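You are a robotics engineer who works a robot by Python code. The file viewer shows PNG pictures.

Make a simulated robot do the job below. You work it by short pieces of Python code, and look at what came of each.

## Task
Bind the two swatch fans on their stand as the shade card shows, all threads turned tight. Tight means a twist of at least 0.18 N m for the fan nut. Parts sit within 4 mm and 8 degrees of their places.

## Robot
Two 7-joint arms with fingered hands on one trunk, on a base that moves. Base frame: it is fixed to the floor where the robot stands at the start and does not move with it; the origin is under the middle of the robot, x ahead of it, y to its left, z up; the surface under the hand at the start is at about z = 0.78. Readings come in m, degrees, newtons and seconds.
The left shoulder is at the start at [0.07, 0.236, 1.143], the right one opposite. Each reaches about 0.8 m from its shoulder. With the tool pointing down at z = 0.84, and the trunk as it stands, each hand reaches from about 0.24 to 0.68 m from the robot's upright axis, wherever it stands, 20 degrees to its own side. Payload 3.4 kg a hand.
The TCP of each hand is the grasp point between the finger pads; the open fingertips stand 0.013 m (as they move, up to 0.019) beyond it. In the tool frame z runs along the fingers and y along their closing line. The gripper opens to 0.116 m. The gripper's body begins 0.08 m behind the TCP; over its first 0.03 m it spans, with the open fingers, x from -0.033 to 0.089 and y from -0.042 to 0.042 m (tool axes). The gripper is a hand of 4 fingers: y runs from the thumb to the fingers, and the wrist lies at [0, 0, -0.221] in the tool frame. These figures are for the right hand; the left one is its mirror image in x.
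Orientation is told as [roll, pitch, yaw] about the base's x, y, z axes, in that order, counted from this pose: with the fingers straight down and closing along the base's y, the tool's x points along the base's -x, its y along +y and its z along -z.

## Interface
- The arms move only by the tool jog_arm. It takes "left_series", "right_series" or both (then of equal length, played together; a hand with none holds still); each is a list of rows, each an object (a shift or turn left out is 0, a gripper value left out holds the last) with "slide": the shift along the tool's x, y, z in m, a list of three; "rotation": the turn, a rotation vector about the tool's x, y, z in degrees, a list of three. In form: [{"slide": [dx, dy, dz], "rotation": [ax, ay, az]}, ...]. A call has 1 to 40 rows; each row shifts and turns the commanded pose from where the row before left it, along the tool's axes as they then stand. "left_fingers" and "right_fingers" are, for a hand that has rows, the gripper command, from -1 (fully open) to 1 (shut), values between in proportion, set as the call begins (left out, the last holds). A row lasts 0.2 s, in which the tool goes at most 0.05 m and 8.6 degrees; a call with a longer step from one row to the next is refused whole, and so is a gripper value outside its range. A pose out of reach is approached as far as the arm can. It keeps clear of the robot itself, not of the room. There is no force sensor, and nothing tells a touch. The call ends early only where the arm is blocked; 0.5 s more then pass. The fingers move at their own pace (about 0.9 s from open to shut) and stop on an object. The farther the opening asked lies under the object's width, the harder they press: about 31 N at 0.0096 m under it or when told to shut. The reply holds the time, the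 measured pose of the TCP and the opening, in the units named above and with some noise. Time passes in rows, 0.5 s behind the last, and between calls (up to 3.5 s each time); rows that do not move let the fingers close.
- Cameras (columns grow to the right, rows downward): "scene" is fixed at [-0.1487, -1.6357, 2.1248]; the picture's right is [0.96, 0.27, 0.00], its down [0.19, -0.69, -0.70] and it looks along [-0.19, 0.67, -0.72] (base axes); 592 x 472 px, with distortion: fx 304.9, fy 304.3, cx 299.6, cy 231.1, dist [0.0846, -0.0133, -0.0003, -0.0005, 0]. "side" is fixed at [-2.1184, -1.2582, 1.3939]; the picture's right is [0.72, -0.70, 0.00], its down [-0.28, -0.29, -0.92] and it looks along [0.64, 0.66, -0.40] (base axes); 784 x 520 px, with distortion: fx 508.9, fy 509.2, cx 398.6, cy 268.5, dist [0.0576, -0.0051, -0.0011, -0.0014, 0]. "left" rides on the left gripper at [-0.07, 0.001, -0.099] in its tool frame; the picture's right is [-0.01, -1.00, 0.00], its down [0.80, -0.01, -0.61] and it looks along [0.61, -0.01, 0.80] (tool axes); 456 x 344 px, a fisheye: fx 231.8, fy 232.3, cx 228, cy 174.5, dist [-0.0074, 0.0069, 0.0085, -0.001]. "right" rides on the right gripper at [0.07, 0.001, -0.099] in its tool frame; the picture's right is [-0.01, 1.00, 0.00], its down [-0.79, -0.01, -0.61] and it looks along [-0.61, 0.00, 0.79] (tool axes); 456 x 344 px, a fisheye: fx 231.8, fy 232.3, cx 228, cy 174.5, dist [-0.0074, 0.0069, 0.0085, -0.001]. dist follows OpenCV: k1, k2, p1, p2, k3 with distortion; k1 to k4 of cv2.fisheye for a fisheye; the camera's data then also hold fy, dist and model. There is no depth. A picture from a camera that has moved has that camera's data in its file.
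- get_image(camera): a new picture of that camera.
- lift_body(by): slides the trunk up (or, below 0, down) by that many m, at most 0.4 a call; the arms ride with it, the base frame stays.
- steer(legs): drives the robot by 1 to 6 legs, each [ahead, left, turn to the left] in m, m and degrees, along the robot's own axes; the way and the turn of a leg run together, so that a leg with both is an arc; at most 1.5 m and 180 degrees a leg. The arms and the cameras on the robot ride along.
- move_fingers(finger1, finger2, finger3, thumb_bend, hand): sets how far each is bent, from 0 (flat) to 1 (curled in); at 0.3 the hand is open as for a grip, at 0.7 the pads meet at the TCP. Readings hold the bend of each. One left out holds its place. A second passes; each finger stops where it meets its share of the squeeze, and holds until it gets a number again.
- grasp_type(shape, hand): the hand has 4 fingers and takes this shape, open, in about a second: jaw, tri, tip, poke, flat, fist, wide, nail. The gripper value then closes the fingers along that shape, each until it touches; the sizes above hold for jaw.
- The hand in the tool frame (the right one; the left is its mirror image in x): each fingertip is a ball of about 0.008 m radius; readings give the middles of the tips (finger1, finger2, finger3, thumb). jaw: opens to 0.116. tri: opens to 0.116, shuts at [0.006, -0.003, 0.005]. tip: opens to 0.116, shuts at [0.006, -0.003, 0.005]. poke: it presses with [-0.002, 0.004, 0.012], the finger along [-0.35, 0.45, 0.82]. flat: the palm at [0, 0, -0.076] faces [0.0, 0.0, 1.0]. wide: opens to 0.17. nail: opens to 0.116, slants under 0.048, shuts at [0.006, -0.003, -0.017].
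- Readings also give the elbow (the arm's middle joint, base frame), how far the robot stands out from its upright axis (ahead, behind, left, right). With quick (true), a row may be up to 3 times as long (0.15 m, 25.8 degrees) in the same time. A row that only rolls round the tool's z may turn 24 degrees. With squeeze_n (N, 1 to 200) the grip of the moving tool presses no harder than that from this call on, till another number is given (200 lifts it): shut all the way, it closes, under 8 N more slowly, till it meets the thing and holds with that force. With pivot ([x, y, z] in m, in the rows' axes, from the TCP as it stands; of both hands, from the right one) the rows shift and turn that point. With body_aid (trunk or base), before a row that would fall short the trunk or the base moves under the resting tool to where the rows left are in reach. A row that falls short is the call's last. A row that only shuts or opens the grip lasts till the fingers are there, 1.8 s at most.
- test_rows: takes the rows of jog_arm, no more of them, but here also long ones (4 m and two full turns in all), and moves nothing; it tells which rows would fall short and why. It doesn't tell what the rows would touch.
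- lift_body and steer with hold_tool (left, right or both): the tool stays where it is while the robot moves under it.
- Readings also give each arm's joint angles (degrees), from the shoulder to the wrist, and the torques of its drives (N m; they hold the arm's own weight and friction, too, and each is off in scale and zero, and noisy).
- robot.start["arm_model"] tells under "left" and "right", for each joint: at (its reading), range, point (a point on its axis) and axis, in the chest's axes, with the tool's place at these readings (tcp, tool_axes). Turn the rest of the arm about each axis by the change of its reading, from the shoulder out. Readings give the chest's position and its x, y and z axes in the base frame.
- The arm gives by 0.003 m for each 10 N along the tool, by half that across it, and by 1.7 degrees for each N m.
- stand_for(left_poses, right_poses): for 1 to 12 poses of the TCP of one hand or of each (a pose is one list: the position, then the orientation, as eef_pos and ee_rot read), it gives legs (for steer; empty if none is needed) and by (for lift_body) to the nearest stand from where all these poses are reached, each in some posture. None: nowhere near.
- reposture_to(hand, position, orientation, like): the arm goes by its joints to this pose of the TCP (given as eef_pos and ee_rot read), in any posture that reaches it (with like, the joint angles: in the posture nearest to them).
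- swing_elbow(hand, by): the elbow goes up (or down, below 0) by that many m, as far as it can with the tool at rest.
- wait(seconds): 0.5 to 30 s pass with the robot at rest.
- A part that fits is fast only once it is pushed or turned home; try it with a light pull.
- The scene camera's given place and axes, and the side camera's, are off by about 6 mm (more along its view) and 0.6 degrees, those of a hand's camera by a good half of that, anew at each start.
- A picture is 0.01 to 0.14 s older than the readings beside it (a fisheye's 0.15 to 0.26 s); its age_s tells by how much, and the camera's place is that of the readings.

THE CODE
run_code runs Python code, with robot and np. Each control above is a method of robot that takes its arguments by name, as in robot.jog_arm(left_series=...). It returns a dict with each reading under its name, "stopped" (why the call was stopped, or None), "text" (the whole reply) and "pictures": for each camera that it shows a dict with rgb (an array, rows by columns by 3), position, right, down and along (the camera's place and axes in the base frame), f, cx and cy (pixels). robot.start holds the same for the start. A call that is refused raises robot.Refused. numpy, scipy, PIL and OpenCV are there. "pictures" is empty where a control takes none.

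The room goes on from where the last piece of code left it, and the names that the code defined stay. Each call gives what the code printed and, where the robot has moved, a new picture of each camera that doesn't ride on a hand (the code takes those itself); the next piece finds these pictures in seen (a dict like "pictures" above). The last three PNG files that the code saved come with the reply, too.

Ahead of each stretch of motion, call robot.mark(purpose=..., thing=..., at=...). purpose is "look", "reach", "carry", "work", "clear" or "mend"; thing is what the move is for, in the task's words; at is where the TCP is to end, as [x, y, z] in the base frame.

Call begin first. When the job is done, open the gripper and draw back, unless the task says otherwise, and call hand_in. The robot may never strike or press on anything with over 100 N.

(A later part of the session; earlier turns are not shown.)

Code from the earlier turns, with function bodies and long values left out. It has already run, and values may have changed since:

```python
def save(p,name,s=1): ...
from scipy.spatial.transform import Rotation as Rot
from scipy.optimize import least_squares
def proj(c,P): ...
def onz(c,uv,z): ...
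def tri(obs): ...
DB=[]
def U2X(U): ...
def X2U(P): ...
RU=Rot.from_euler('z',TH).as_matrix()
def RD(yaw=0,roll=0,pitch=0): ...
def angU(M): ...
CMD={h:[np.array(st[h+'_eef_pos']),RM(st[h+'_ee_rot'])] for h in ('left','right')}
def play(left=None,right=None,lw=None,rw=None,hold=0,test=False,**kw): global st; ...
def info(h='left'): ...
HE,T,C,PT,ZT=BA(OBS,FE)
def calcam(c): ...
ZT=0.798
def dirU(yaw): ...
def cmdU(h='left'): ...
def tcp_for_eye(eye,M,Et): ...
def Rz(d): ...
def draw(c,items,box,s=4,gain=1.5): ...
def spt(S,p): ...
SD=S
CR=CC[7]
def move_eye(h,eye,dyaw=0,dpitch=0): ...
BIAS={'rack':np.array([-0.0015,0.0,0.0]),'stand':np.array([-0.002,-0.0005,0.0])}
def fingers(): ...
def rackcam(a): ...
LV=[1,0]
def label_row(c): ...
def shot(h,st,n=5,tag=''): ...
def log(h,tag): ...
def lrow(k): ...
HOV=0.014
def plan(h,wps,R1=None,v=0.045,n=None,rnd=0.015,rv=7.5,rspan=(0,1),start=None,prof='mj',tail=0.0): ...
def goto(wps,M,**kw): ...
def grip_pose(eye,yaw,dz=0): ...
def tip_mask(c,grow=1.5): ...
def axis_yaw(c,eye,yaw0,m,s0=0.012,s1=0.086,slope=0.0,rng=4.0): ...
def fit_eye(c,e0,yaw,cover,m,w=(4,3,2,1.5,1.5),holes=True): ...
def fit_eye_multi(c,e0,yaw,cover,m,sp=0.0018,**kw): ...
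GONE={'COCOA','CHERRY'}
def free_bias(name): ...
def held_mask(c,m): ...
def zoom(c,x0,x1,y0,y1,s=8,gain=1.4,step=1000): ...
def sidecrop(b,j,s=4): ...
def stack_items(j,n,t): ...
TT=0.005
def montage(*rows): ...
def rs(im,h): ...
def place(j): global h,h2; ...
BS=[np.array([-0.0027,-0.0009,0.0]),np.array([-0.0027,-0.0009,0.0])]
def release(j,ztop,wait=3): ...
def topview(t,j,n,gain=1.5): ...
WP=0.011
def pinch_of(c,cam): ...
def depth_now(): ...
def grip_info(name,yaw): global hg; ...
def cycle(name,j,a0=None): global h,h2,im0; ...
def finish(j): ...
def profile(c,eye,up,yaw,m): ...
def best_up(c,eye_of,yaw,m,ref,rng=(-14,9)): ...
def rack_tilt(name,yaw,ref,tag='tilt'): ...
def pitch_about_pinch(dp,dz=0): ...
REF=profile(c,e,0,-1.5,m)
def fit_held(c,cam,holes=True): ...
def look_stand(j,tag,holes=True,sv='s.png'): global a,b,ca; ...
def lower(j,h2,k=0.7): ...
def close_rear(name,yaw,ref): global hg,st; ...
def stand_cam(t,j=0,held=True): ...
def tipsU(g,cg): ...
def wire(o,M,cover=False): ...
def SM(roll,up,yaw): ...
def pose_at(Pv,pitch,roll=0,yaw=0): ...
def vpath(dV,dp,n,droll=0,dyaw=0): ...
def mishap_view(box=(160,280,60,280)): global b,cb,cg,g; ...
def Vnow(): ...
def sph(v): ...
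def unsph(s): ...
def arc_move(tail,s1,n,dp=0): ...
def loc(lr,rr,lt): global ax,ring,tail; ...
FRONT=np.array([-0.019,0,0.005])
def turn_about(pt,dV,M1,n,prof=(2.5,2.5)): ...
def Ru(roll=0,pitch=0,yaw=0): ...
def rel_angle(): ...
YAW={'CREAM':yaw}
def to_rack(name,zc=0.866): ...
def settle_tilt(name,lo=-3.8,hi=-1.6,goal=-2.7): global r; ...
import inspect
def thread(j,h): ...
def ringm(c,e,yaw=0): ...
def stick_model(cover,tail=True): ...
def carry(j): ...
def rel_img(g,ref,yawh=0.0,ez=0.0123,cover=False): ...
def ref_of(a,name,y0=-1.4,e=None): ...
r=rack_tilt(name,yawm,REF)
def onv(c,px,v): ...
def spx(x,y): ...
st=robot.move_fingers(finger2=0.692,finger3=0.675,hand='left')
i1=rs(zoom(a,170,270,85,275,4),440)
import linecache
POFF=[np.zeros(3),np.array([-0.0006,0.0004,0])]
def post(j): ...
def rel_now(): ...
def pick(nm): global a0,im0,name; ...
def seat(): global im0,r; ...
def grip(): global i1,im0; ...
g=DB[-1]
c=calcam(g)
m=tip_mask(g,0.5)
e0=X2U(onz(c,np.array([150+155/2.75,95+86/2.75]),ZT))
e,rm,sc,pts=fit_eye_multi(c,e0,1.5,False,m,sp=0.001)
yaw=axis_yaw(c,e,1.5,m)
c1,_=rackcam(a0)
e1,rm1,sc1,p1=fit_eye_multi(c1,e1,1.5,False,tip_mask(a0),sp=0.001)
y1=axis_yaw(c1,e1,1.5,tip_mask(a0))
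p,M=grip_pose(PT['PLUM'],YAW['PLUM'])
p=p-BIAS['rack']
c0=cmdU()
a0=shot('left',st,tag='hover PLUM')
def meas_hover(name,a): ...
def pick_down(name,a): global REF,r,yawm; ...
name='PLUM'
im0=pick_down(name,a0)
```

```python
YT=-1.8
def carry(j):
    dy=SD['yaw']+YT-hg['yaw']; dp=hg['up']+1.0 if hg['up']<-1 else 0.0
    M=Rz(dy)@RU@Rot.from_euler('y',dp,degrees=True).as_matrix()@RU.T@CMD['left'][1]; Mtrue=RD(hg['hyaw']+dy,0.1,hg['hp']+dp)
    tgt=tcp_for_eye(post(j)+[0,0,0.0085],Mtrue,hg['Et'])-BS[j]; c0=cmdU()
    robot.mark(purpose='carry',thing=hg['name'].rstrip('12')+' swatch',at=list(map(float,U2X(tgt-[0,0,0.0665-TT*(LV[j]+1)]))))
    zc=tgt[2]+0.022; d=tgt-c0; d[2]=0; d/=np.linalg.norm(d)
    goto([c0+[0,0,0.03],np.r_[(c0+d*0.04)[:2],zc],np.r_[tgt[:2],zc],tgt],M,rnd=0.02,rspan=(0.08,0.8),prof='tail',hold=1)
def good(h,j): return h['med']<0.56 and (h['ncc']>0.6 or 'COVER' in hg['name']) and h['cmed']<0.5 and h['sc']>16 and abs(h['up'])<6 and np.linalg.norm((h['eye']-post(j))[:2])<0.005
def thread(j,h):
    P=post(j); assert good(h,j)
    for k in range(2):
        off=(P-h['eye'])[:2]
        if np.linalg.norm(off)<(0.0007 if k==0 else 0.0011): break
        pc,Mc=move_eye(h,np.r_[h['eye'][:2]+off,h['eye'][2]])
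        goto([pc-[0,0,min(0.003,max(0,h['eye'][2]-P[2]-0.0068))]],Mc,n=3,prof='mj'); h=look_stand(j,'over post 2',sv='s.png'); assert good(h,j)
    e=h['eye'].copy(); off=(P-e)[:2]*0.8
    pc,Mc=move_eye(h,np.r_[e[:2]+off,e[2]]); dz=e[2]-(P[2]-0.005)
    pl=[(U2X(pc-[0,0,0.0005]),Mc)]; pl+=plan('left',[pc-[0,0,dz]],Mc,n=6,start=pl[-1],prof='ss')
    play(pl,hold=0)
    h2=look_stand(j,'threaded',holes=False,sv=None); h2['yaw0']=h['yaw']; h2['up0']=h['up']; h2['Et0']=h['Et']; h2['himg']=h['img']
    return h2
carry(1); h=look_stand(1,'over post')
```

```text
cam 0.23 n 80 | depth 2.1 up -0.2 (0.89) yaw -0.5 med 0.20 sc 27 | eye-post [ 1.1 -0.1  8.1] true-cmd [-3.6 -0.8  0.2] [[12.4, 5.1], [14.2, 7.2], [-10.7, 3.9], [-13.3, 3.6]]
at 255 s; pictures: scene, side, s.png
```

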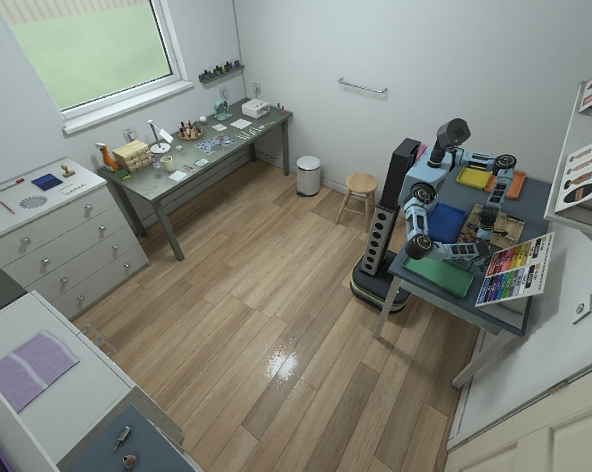

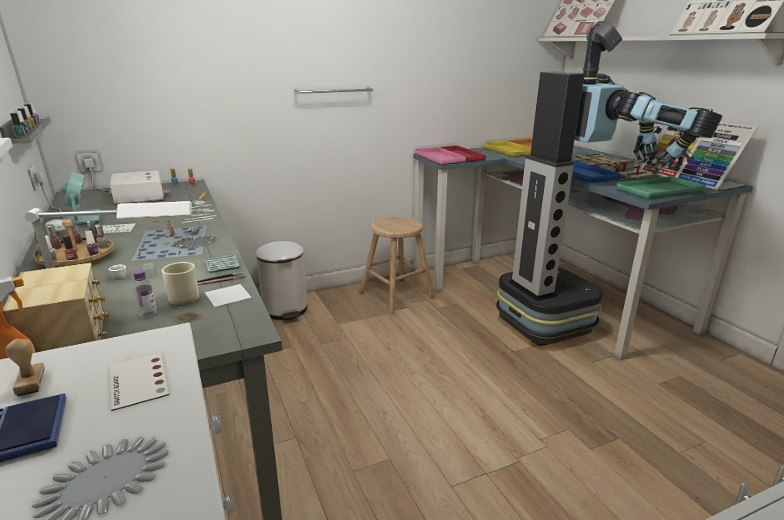

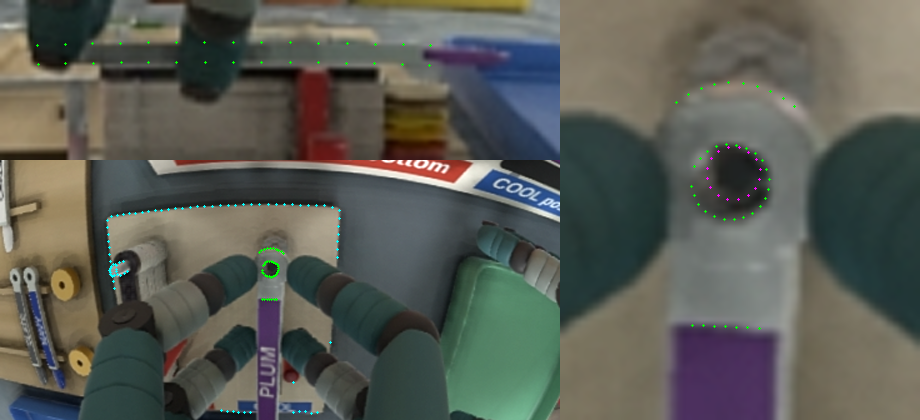

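```python
h2=thread(1,h); save(h2['img'],'s.png')
```

```text
cam 0.23 n 80 | depth 2.1 up -0.2 (0.89) yaw -0.4 med 0.22 sc 25 | eye-post [0.1 1.2 6.9] true-cmd [-3.6  0.4  0.3] [[12.4, 5.1], [14.2, 7.2], [-10.7, 3.9], [-13.3, 3.6]]
 cam 0.15 n 81 | depth 2.1 up -0.4 (0.90) yaw -0.4 med 0.24 sc 25 | eye-post [-0.1  0.9  6. ] true-cmd [-3.7  1.2 -0.5] [[12.4, 5.1], [14.2, 7.2], [-10.7, 3.9], [-13.3, 3.6]]
 cam 0.25 n 86 | depth -2.5 up 7.4 (0.18) yaw -2.9 med 0.30 sc 10 | eye-post [-2.7 -4.3 -3.8] true-cmd [-4.3 -0.1  0.6] [[12.4, 5.1], [13.3, 6.2], [-11.1, 4.6], [-13.3, 3.6]]
at 258 s; pictures: scene, side, s.png
```

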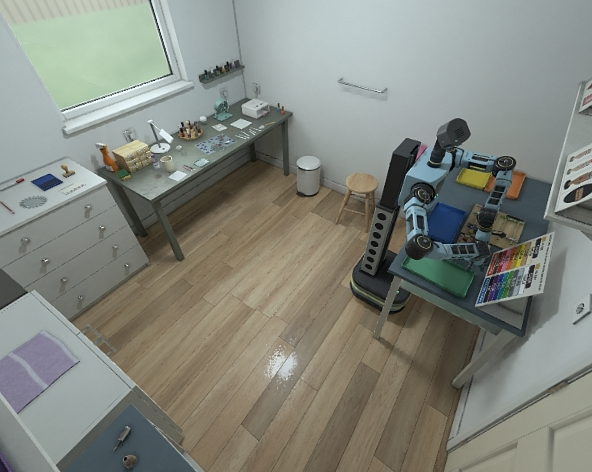

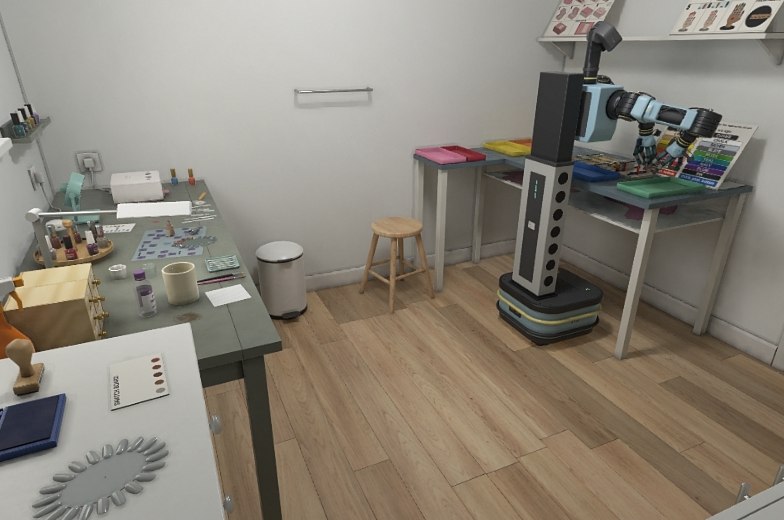

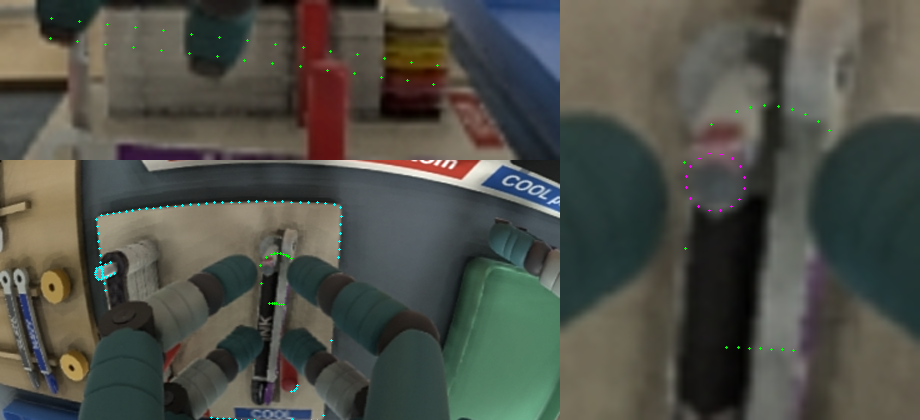

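```python
a=shot('left',st,n=7,tag='plum fell'); b=shot('right',st,n=5,tag='obs')
save(np.hstack([zoom(b,160,310,120,230,5)[::-1],rs(zoom(a,170,280,80,275,4),550)]),'s.png'); info(); print(fingers())
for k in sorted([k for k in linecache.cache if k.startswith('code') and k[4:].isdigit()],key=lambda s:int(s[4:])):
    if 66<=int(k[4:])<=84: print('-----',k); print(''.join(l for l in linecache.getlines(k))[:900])
```

```text
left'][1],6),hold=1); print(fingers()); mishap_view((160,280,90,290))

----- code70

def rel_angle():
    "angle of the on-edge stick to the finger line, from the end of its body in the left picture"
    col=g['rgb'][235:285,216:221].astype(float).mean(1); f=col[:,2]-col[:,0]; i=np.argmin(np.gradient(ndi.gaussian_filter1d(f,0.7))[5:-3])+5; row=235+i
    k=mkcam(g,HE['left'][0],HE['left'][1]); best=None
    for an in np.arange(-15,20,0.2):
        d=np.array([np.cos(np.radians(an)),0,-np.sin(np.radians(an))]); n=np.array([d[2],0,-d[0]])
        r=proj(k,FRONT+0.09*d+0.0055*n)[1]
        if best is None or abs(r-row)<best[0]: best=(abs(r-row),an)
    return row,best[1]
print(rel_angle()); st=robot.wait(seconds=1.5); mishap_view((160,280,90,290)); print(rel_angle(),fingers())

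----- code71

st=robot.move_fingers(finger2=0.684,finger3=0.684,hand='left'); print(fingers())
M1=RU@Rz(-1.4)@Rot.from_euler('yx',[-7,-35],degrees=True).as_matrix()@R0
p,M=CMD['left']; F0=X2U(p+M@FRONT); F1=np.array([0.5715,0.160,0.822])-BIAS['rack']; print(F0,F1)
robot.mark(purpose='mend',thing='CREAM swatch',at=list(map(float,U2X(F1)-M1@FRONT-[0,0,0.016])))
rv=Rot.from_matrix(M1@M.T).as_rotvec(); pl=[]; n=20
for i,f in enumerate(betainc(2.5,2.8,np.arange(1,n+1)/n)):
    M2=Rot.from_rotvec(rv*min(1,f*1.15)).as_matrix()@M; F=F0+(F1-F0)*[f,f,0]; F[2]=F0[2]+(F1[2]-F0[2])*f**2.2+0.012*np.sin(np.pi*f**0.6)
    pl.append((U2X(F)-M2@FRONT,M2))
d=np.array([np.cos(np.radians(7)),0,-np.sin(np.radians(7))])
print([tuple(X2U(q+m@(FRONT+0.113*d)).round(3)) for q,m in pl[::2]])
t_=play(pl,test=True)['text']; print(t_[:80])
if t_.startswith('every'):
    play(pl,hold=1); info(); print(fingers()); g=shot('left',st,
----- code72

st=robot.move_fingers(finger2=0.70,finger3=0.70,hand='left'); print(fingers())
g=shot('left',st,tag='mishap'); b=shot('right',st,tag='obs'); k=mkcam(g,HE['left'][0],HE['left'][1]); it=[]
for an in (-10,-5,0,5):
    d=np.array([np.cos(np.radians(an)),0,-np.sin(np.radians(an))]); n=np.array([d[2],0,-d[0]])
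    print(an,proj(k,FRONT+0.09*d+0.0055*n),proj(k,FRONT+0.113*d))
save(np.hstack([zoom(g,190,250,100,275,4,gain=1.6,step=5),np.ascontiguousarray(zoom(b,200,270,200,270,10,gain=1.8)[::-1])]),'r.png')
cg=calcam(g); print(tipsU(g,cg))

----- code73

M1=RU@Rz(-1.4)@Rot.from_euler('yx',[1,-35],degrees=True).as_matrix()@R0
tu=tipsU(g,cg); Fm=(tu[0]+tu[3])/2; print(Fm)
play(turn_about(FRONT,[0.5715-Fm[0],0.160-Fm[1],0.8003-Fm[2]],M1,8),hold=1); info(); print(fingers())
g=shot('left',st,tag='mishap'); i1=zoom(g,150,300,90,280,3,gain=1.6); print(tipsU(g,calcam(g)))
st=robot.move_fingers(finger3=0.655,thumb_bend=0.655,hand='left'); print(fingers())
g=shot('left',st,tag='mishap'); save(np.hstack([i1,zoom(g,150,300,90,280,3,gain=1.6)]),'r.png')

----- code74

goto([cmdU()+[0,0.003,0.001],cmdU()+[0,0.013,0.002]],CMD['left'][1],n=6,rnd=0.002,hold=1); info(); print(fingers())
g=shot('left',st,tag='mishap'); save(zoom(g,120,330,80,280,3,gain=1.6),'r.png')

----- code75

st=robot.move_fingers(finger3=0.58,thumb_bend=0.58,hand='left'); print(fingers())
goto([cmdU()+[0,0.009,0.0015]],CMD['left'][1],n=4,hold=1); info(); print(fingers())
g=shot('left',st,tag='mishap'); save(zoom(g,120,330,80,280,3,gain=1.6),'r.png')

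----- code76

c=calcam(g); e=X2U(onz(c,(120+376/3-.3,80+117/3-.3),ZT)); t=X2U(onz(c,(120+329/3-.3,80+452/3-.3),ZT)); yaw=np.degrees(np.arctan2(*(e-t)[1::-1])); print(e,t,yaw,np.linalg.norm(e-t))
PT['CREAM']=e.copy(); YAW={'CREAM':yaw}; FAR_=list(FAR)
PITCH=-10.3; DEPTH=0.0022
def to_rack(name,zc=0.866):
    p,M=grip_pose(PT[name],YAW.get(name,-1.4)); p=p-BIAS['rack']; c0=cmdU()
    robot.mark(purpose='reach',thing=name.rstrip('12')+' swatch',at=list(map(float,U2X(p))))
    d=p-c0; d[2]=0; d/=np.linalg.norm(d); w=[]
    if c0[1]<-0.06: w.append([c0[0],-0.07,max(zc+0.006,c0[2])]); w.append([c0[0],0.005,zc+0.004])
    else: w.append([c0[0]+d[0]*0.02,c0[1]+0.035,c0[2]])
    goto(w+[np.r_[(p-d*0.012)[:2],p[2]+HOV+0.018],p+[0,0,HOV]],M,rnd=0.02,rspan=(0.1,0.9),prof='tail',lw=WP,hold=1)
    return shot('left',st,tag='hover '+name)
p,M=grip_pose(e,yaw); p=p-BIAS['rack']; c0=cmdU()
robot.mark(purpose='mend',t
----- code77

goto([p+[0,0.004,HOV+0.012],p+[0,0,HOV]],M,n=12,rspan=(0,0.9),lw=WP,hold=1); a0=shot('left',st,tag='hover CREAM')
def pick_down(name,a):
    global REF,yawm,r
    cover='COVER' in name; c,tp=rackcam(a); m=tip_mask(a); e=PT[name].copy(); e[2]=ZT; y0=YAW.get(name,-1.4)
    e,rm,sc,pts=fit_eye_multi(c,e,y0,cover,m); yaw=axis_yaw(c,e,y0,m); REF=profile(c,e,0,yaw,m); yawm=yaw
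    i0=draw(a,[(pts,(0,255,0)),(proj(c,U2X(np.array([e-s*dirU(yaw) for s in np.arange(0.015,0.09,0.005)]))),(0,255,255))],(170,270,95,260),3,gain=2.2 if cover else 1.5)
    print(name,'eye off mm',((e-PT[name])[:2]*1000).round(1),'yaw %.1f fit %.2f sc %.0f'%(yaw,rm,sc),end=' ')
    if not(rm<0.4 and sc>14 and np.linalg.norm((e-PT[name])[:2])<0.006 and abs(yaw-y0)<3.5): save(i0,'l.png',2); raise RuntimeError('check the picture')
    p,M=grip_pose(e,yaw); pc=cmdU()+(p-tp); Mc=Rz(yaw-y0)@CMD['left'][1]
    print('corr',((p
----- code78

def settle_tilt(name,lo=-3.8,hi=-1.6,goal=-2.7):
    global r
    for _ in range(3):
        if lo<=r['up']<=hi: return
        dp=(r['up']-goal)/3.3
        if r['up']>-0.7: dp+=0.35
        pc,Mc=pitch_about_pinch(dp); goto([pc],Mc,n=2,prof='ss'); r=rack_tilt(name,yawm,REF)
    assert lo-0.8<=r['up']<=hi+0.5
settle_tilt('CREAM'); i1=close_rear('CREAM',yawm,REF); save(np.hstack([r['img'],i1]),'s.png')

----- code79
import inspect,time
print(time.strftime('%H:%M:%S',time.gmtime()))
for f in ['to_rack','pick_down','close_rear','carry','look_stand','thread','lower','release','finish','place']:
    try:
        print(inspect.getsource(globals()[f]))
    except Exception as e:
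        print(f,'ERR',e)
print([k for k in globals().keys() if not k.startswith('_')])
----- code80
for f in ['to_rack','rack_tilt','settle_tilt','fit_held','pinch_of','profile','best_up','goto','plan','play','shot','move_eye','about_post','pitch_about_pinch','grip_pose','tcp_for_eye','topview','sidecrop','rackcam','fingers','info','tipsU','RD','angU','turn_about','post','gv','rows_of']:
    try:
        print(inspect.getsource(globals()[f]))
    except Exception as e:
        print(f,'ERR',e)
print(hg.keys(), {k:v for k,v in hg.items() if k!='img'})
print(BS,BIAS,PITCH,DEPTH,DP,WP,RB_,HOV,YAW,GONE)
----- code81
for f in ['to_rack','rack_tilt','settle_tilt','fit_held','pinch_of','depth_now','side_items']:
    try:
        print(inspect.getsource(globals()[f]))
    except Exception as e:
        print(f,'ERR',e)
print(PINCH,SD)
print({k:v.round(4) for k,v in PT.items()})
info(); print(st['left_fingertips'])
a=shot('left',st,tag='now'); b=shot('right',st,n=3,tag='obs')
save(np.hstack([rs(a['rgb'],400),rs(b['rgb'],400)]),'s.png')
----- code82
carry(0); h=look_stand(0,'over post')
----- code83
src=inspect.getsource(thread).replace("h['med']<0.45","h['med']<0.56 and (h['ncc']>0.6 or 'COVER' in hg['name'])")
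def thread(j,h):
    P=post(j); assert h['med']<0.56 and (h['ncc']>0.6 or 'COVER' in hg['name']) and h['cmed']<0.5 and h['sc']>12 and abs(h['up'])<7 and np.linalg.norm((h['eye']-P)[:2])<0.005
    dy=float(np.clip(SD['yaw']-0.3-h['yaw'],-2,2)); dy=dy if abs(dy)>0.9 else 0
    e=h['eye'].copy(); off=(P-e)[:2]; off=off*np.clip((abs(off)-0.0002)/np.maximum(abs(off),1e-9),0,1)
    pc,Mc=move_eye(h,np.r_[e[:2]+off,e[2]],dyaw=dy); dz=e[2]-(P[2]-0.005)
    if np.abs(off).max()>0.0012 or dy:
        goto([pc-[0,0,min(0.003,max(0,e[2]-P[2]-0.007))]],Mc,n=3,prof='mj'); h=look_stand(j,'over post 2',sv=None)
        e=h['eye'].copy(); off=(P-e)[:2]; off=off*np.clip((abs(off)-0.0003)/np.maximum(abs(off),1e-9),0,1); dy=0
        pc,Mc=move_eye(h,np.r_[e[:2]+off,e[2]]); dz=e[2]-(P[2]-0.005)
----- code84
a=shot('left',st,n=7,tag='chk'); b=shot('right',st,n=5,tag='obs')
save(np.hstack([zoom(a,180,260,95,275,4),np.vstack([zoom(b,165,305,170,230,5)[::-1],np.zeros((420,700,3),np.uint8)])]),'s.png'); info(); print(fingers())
at 258 s; pictures: s.png
```

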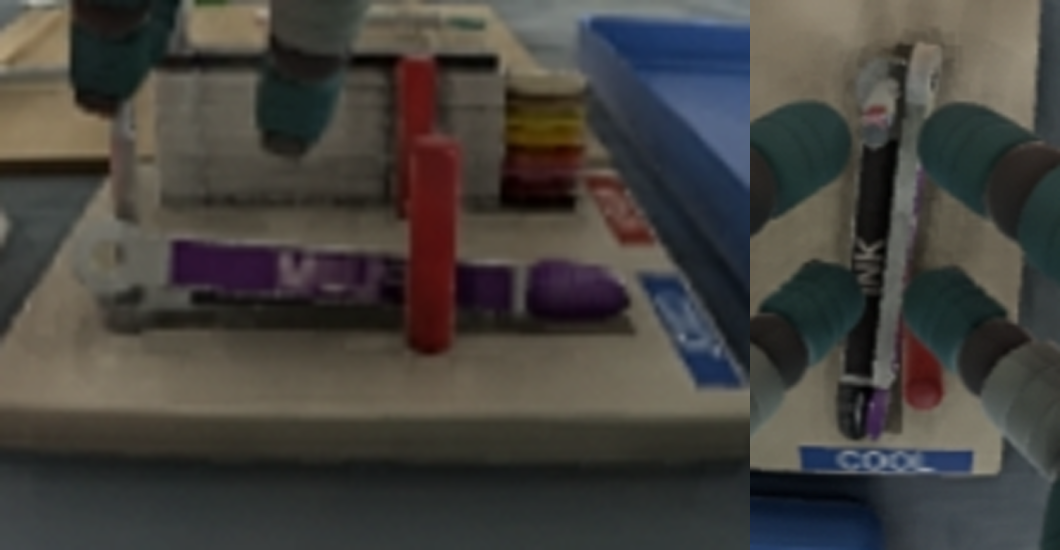

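```python
ca=stand_cam(a,1,held=False)
save(np.hstack([zoom(a,195,255,88,178,8,gain=1.7,step=5),zoom(a,195,255,170,260,8,gain=1.7,step=5)]),'l.png')
save(zoom(b,168,293,155,195,9,gain=1.9,step=5),'r.png')
print(np.array(FRONT))
```

```text
[-0.019  0.     0.005]
at 258 s; pictures: l.png, r.png
```

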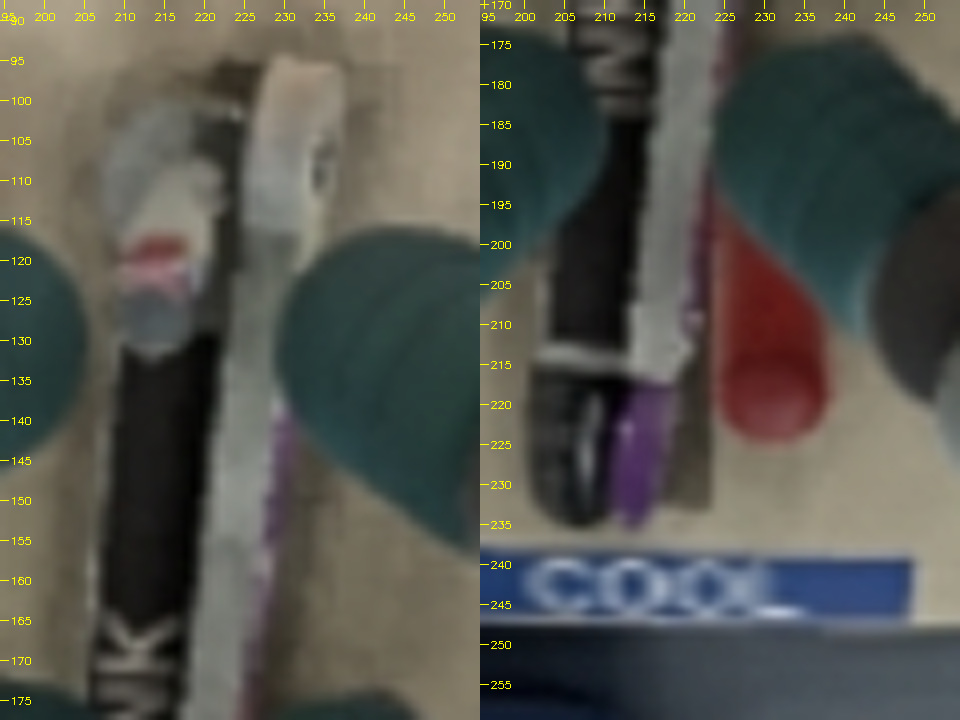

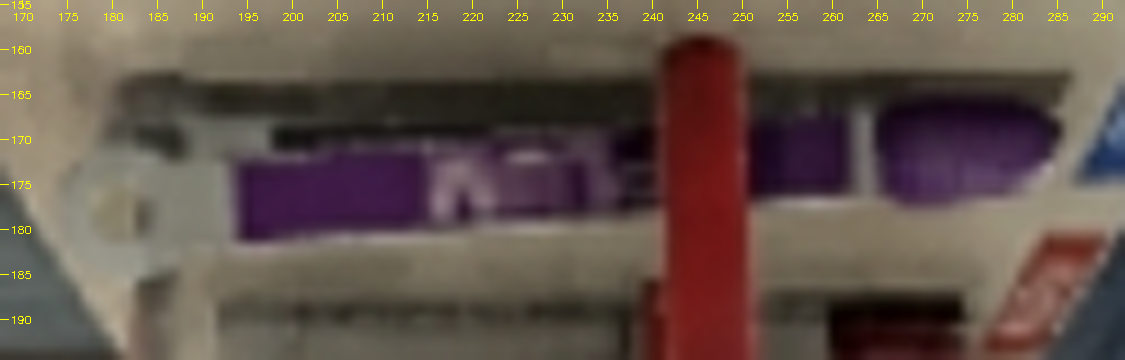

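```python
for nm,pa,pb in [('hole',(234.5,108.3),(181.3,178.2)),('tip',(213.5,235.5),(285.2,169.3)),('body end top R',(219.5,217),(264.5,176.5)),('label start top',(231.3,121),(193.5,181.2))]:
    P_,er=tri([(ca,np.array(pa,float)),(CR,np.array(pb,float))]); print(nm,X2U(P_).round(4),'rel post',((X2U(P_)-post(1))*1e3).round(1),er)
print(post(1),spt(SD,[-SD['px'],-SD['sp']-SD['py'],0]))
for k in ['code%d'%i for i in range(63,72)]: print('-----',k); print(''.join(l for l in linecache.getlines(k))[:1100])
```

```text
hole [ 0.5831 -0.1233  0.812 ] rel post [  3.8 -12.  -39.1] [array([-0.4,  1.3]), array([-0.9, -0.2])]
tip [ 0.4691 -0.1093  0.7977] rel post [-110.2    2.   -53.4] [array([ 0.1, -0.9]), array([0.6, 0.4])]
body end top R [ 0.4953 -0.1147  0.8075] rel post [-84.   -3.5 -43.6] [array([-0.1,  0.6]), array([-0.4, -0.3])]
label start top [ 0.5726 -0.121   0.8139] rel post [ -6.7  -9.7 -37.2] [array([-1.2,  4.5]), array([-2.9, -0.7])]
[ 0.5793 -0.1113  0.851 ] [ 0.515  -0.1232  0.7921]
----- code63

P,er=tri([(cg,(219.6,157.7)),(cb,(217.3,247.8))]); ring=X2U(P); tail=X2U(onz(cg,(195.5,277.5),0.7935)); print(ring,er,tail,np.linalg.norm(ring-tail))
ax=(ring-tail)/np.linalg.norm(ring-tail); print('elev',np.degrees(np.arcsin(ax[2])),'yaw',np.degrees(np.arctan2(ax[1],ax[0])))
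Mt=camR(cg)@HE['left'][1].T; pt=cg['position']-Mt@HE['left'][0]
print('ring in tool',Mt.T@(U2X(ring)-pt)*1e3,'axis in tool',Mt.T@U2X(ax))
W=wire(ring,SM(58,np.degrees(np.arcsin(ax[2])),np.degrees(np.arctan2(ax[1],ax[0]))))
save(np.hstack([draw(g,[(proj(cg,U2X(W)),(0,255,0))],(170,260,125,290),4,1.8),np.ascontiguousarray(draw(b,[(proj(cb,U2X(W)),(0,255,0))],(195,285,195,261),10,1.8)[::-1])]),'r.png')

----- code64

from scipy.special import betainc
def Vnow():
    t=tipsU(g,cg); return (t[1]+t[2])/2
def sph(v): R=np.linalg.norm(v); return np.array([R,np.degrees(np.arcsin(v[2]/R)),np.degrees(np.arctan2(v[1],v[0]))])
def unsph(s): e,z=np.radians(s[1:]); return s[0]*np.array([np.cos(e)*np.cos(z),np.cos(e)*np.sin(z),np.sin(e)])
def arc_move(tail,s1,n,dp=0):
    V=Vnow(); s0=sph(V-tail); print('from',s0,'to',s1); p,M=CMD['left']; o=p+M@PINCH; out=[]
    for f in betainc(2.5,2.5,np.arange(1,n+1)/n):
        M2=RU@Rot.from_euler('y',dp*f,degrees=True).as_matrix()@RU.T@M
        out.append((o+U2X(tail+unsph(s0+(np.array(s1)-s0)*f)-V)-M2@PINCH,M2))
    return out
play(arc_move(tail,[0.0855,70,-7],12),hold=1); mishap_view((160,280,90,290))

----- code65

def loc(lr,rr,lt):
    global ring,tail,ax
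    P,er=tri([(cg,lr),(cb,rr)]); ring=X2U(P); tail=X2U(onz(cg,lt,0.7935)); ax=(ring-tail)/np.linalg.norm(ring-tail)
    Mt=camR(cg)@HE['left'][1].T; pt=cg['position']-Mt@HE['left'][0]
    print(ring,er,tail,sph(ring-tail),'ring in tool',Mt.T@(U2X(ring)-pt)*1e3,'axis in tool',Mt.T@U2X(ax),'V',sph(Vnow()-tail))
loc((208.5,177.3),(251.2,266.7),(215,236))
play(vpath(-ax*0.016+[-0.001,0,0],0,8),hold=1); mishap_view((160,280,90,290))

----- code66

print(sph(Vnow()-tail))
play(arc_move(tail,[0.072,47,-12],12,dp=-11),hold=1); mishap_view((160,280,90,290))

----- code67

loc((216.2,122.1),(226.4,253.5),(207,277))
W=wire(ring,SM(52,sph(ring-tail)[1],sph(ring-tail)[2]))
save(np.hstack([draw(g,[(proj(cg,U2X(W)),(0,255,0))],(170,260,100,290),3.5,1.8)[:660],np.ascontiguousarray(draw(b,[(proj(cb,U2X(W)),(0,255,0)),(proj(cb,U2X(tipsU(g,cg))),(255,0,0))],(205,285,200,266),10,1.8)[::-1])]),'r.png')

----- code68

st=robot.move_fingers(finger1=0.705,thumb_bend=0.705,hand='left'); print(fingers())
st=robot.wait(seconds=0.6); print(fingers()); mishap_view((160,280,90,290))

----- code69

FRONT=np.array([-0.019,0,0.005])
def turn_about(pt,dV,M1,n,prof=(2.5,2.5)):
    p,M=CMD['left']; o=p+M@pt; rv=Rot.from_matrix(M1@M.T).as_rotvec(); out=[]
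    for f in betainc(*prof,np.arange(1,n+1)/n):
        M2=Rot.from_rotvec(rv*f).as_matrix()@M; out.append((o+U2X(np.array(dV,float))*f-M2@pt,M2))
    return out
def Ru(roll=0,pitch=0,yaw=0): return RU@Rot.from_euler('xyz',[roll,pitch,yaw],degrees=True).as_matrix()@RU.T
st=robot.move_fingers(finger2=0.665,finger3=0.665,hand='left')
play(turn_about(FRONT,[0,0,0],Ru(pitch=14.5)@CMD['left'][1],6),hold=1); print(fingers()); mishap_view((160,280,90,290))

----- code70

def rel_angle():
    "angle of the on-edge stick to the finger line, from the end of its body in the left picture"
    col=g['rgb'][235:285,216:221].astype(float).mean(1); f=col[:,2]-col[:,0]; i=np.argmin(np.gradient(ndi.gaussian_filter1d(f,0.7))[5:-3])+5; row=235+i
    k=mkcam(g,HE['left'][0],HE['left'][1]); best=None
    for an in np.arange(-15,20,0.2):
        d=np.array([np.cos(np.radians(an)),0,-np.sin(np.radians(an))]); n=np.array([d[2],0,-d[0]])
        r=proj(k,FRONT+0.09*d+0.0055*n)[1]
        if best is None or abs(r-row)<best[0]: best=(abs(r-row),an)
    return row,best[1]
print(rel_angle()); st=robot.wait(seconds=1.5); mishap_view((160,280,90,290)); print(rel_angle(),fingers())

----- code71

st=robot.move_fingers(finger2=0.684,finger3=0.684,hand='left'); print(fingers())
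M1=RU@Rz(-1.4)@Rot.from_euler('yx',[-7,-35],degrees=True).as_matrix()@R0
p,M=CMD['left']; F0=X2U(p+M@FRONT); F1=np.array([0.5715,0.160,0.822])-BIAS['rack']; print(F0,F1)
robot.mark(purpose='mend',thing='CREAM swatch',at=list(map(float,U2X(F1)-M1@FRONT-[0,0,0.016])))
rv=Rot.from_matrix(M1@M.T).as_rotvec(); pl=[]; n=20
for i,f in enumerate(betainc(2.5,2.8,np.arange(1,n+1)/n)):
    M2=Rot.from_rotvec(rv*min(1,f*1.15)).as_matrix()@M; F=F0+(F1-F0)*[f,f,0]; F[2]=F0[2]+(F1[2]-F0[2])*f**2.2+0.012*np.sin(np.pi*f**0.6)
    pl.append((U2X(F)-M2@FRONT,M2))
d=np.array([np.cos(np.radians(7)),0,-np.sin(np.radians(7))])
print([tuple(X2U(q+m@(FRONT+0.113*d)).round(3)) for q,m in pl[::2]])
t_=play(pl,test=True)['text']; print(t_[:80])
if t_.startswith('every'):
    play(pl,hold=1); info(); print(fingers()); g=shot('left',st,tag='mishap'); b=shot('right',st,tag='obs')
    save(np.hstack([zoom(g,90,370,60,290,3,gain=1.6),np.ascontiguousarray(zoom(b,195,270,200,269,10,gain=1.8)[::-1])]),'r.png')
at 258 s; pictures: none, as the robot has not moved
```

```python
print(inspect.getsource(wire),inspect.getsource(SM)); print(X2U(CR['position']),X2U(b['position']),X2U(CR['along']))
def PW(x,q): return x[:3]+Rot.from_euler('xyz',x[3:],degrees=True).apply(np.array(q)*1e-3)
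# stick frame: x toward the eye, y left, z = label normal; roll +90 turns the label to the right
obsR=[((0,0,0),(181.3,178.2)),((-13.15,4.7,0),(193.5,181.2)),((-13.15,-4.7,0),(193.5,172)),((-90,5.5,0),(264.5,176.7)),((-90,-5.5,0),(264.5,167.2))]
obsL=[((0,0,0),(234.5,108.3)),((-90,5.5,-5),(213.0,217)),((-90,5.5,0),(219.7,217))]
linesL=[((5.5,-5),(222.3,135)),((5.5,-5),(218.2,170)),((5.5,-5),(215,200)),((5.5,0),(229.2,140)),((5.5,0),(225,170)),((5.5,0),(221.3,200))]
def res(x):
    o=[proj(CR,U2X(PW(x,q)))-p for q,p in obsR]+[proj(ca,U2X(PW(x,q)))-p for q,p in obsL]
    for (yy,zz),p in linesL:
        L_=proj(ca,U2X(np.array([PW(x,(s,yy,zz)) for s in np.arange(0,-100,-5)]))); o.append([np.interp(p[1],L_[:,1],L_[:,0])-p[0]])
    return np.concatenate(o)
so=least_squares(res,[0.583,-0.123,0.81,80,-5,-6],x_scale=[.001]*3+[1]*3,loss='soft_l1'); XP=so.x; print(XP.round(4),res(XP).round(1))
for s in (0,-13,-37,-65,-90,-113): print(s,'top mid',PW(XP,(s,5.5,-2.5)).round(4),'bottom mid',PW(XP,(s,-5.5,-2.5)).round(4))
ink=[spt(SD,[0,-SD['sp'],TT])+Rz(-3.5)@np.array([s,o,z]) for s in np.arange(-0.09,0.009,0.005) for o,z in ((-0.0055,0),(-0.0055,-0.005))]
pl_=np.array([PW(XP,(s,o,0)) for s in np.arange(-90,9,5) for o in (-5.5,5.5)])
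pp=np.array([post(1)-[0,0,z] for z in np.arange(0,0.06,0.005)])
save(draw(b,[(proj(CR,U2X(np.array(ink))),(0,255,0)),(proj(CR,U2X(pl_)),(255,255,0)),(proj(CR,U2X(pp)),(255,0,255))],(168,293,155,215),8,1.9)[::-1],'r.png')
```

```text
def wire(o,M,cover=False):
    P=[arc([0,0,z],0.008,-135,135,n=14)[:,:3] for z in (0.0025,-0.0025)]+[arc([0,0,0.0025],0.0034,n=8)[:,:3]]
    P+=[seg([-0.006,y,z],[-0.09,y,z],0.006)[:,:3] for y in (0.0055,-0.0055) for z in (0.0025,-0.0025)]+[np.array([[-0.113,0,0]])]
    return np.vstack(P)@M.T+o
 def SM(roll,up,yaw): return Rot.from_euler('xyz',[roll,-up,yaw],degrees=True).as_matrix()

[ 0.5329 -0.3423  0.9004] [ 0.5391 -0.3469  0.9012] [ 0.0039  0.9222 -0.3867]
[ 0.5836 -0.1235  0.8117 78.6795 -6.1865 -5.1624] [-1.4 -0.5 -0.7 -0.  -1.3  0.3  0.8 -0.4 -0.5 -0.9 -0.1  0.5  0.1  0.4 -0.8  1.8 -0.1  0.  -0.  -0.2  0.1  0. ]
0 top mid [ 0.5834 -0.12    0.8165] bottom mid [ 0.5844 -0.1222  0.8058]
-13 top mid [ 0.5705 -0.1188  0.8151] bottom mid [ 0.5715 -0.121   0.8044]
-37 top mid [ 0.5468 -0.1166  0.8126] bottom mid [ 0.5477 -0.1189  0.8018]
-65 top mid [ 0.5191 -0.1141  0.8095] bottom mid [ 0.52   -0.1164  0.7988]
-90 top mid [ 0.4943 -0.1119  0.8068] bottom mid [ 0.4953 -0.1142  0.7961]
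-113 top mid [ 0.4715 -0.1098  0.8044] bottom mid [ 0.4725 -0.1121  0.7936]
at 258 s; pictures: r.png
```

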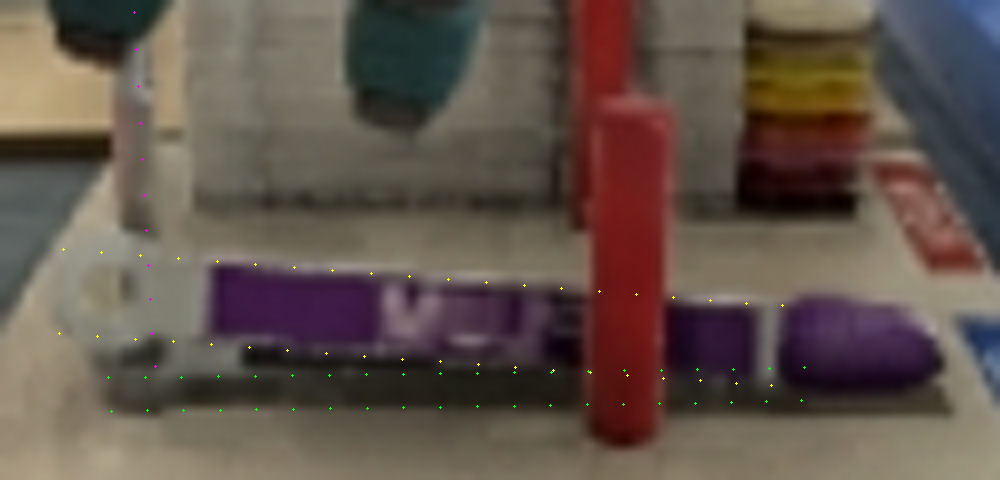

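```python
Ftg=PW(XP,(-17,2.2,-2.5)); Rtg=PW(XP,(-55,2.2,-2.5)); print(Ftg,Rtg)
yawg=np.degrees(np.arctan2(*(Ftg-Rtg)[1::-1])); Mg=RD(yawg,0,-4.0); print(yawg)
p,M=CMD['left']; F0=X2U(p+M@FRONT); bias=np.array([-0.0042,-0.0001,0.0003]); print(F0+bias)
Fh=np.r_[Ftg[:2],0.8295]-bias
robot.mark(purpose='mend',thing='PLUM swatch',at=list(map(float,U2X(Ftg)-Mg@FRONT)))
def plan_pt(pt,wps,M1,**kw):
    "like plan, for a point of the tool"
    p,M=CMD['left']; return [(q-m@pt,m) for q,m in plan('left',wps,M1,start=(p+M@pt,M),**kw)]
pl=plan_pt(FRONT,[np.array([Fh[0]+0.001,F0[1],F0[2]+0.001]),np.array([Fh[0],Fh[1],0.846]),Fh],Mg,n=10,rnd=0.005,rspan=(0.1,0.7),prof='ss')
play(pl,lw=0.016,hold=1)
g=shot('left',st,tag='over plum'); b=shot('right',st,n=3,tag='obs'); cg=stand_cam(g,1,held=False); print(tipsU(g,cg).round(4))
pl_=np.array([PW(XP,(s,5.5,o)) for s in np.arange(-90,9,5) for o in (-5,0)])
save(np.hstack([draw(g,[(proj(cg,U2X(pl_)),(255,255,0))],(165,285,60,260),3,1.7),draw(b,[(proj(CR,U2X(pl_)),(255,255,0)),(proj(CR,U2X(tipsU(g,cg))),(255,0,0))],(168,293,150,225),8,1.9)[::-1][:,:800]]),'r.png')
```

```text
[ 0.5669 -0.1191  0.8115] [ 0.5292 -0.1157  0.8074]
-5.162432365747164
[ 0.5791 -0.1129  0.8543]
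[[ 0.5682 -0.1043  0.8285]
 [ 0.5305 -0.1006  0.8261]
 [ 0.527  -0.1322  0.8257]
 [ 0.5633 -0.1355  0.8271]]
at 260 s; pictures: scene, side, r.png
```

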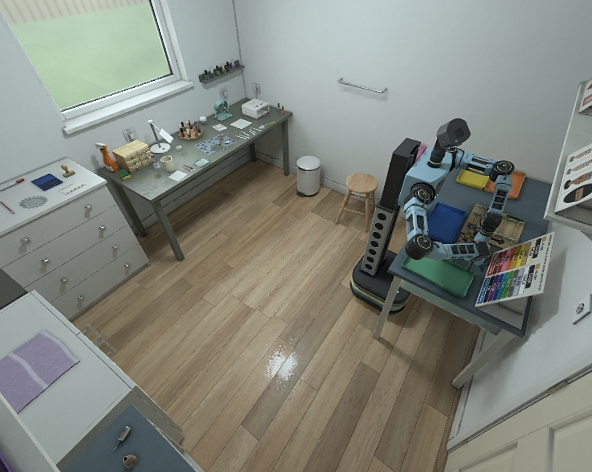

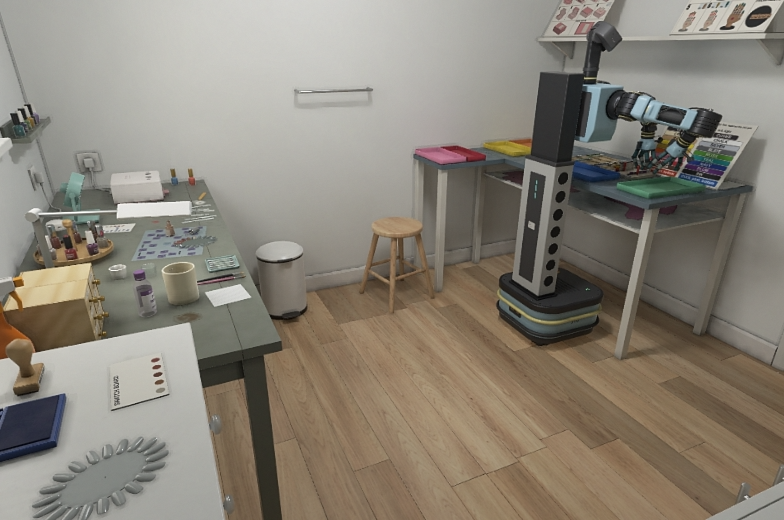

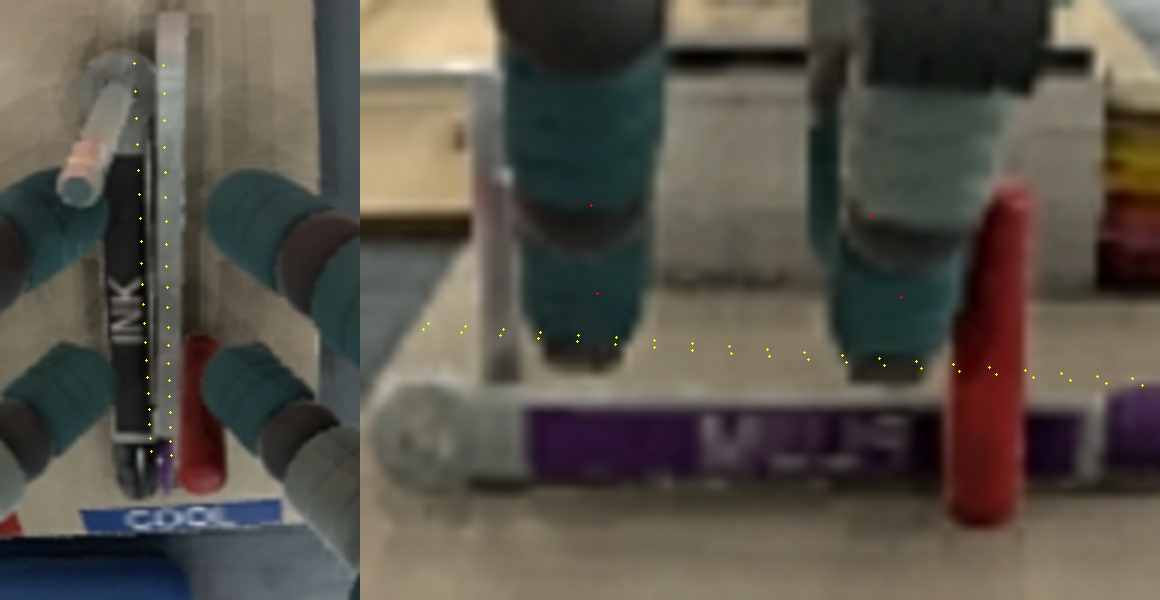

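```python
g=shot('left',st,n=7,tag='over plum'); b=shot('right',st,n=5,tag='obs'); cg=stand_cam(g,1,held=False)
save(np.hstack([zoom(g,185,245,58,148,8,gain=1.7,step=5),zoom(g,185,245,145,235,8,gain=1.7,step=5)]),'l.png')
save(zoom(b,165,290,155,185,9,gain=1.9,step=5),'r.png')
```

```text
at 260 s; pictures: l.png, r.png
```

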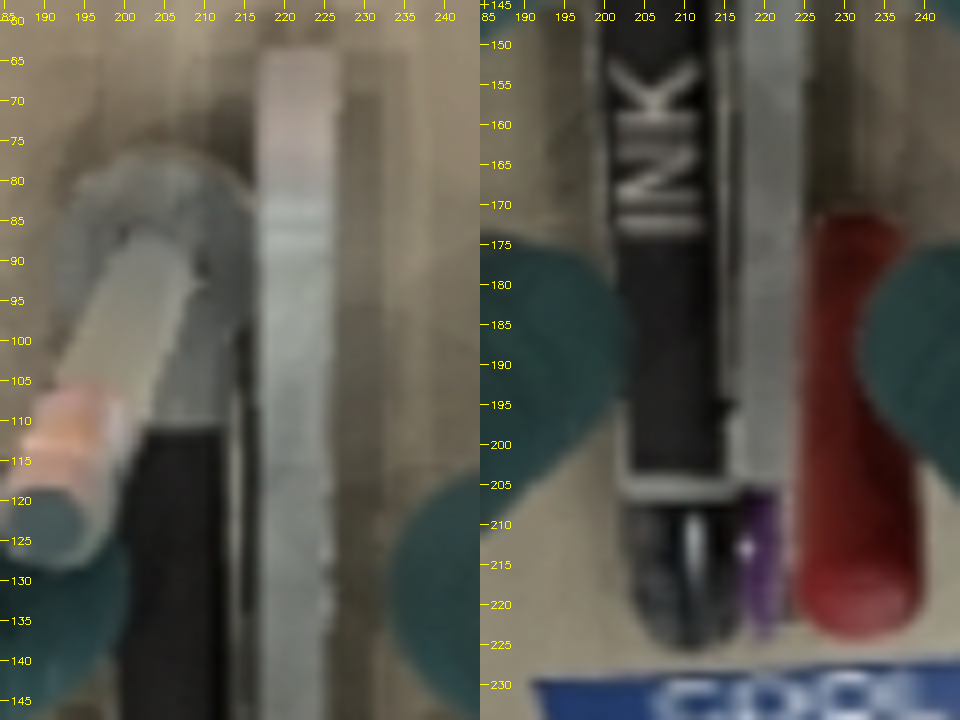

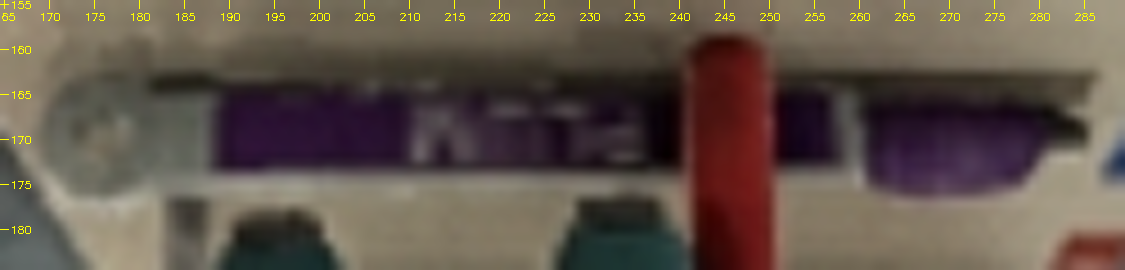

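```python
ca=cg
obsR=[((0,0,0),(175.6,168.7)),((-13.15,4.7,0),(188.3,173.3)),((-13.15,-4.7,0),(188.3,164.5)),((-90,5.5,0),(260,174)),((-90,-5.5,0),(260,164.3))]
obsL=[((7.9,1.2,0),(227,63)),((7.9,1.2,-5),(216.7,63)),((-90,5.5,-5),(217.3,205.5)),((-90,5.5,0),(223.3,205.5))]
linesL=[((5.5,-5),(217,120)),((5.5,-5),(217.3,160)),((5.5,0),(225.7,120)),((5.5,0),(225,160))]
so=least_squares(lambda x:np.r_[res(x),(x[3]-90)/2,(x[2]-0.8001)/0.0005],[0.588,-0.123,0.80,90,0,-5],x_scale=[.001]*3+[1]*3,loss='soft_l1'); XP=so.x; print(XP.round(4),res(XP).round(1))
for s in (4.5,0,-13,-33.5,-65,-90): print(s,'top mid',PW(XP,(s,5.5,-2.5)).round(4))
print('INK ring',X2U(onz(cg,(204,89),0.7971)).round(4),'front edge',X2U(onz(cg,(204,77),0.7971)).round(4),'post top',X2U(onz(cg,(190.5,123),0.851)).round(4),post(1))
pn,pt,Mt=pinch_of(g,cg); print('true-cmd',((pt-cmdU())*1e3).round(1),angU(Mt),angU(CMD['left'][1]))
```

```text
[ 0.5879 -0.1261  0.8016 90.4494 -0.866  -6.0669] [ 0.6 -0.9  0.2 -1.2  0.6 -0.6  1.5  0.1  0.7  0.4 -0.4 -0.6  0.7 -0.7 -0.1 -0.3  0.8 -0.2 -0.3 -0.5 -0.3 -0.2]
4.5 top mid [ 0.5925 -0.1241  0.8072]
0 top mid [ 0.588  -0.1236  0.8071]
-13 top mid [ 0.5751 -0.1223  0.8069]
-33.5 top mid [ 0.5547 -0.1201  0.8066]
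-65 top mid [ 0.5234 -0.1168  0.8061]
-90 top mid [ 0.4985 -0.1141  0.8057]
INK ring [ 0.5804 -0.1121  0.7971] front edge [ 0.5877 -0.113   0.7971] post top [ 0.5795 -0.1128  0.851 ] [ 0.5793 -0.1113  0.851 ]
true-cmd [-4.7 -0.8 -1.3] [ 0.7875 -3.9095 -5.4528] [ 0.     -4.     -5.1624]
at 260 s; pictures: none, as the robot has not moved
```

```python
Fnow=pt+X2U(Mt@FRONT); p,M=CMD['left']; F0=X2U(p+M@FRONT); bias=Fnow-F0; bias[2]=-0.0005; print(Fnow,bias)
Ftg=PW(XP,(4.8,0,-2.5)); Ftg[2]=0.8045; Mg=RD(-5.8,0,7.5)
W=[np.array([0.571,-0.1125,0.830]),np.array([0.592,-0.1135,0.830]),np.r_[Ftg[0]+0.0005,Ftg[1],0.825],np.r_[Ftg[:2],0.8115]]
robot.mark(purpose='mend',thing='PLUM swatch',at=list(map(float,U2X(Ftg)-Mg@FRONT)))
play(plan_pt(FRONT,[w-bias for w in W],Mg,n=14,rnd=0.006,rspan=(0.1,0.7),prof='ss'),hold=1)
def two(tag='mishap',box=(165,285,70,260),rb=(160,293,150,225)):
    global g,b,cg
    g=shot('left',st,tag=tag); b=shot('right',st,n=3,tag='obs'); cg=stand_cam(g,1,held=False); print(tipsU(g,cg).round(4).tolist(),fingers()); info()
    save(np.hstack([rs(draw(g,[],box,3,1.7),525),rs(np.ascontiguousarray(draw(b,[],rb,7,1.9)[::-1]),525)]),'r.png')
two()
```

```text
[ 0.5664 -0.1199  0.8279] [-0.0047 -0.0009 -0.0005]
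[[0.5951, -0.1083, 0.8116], [0.5577, -0.1043, 0.8169], [0.5538, -0.1358, 0.8167], [0.5897, -0.1395, 0.8108]] [[15.7, 4.6], [15.8, 4.4], [-16.0, 4.4], [-15.9, 5.4]]
t 263.4 left U [ 0.5778 -0.1204  0.8191] ang [ 0.1  7.7 -5.5] err mm [-1.7  1.  -0.3] w 0.0157 bend [0.64, 0.64, 0.64, 0.64]
at 263 s; pictures: scene, side, r.png
```

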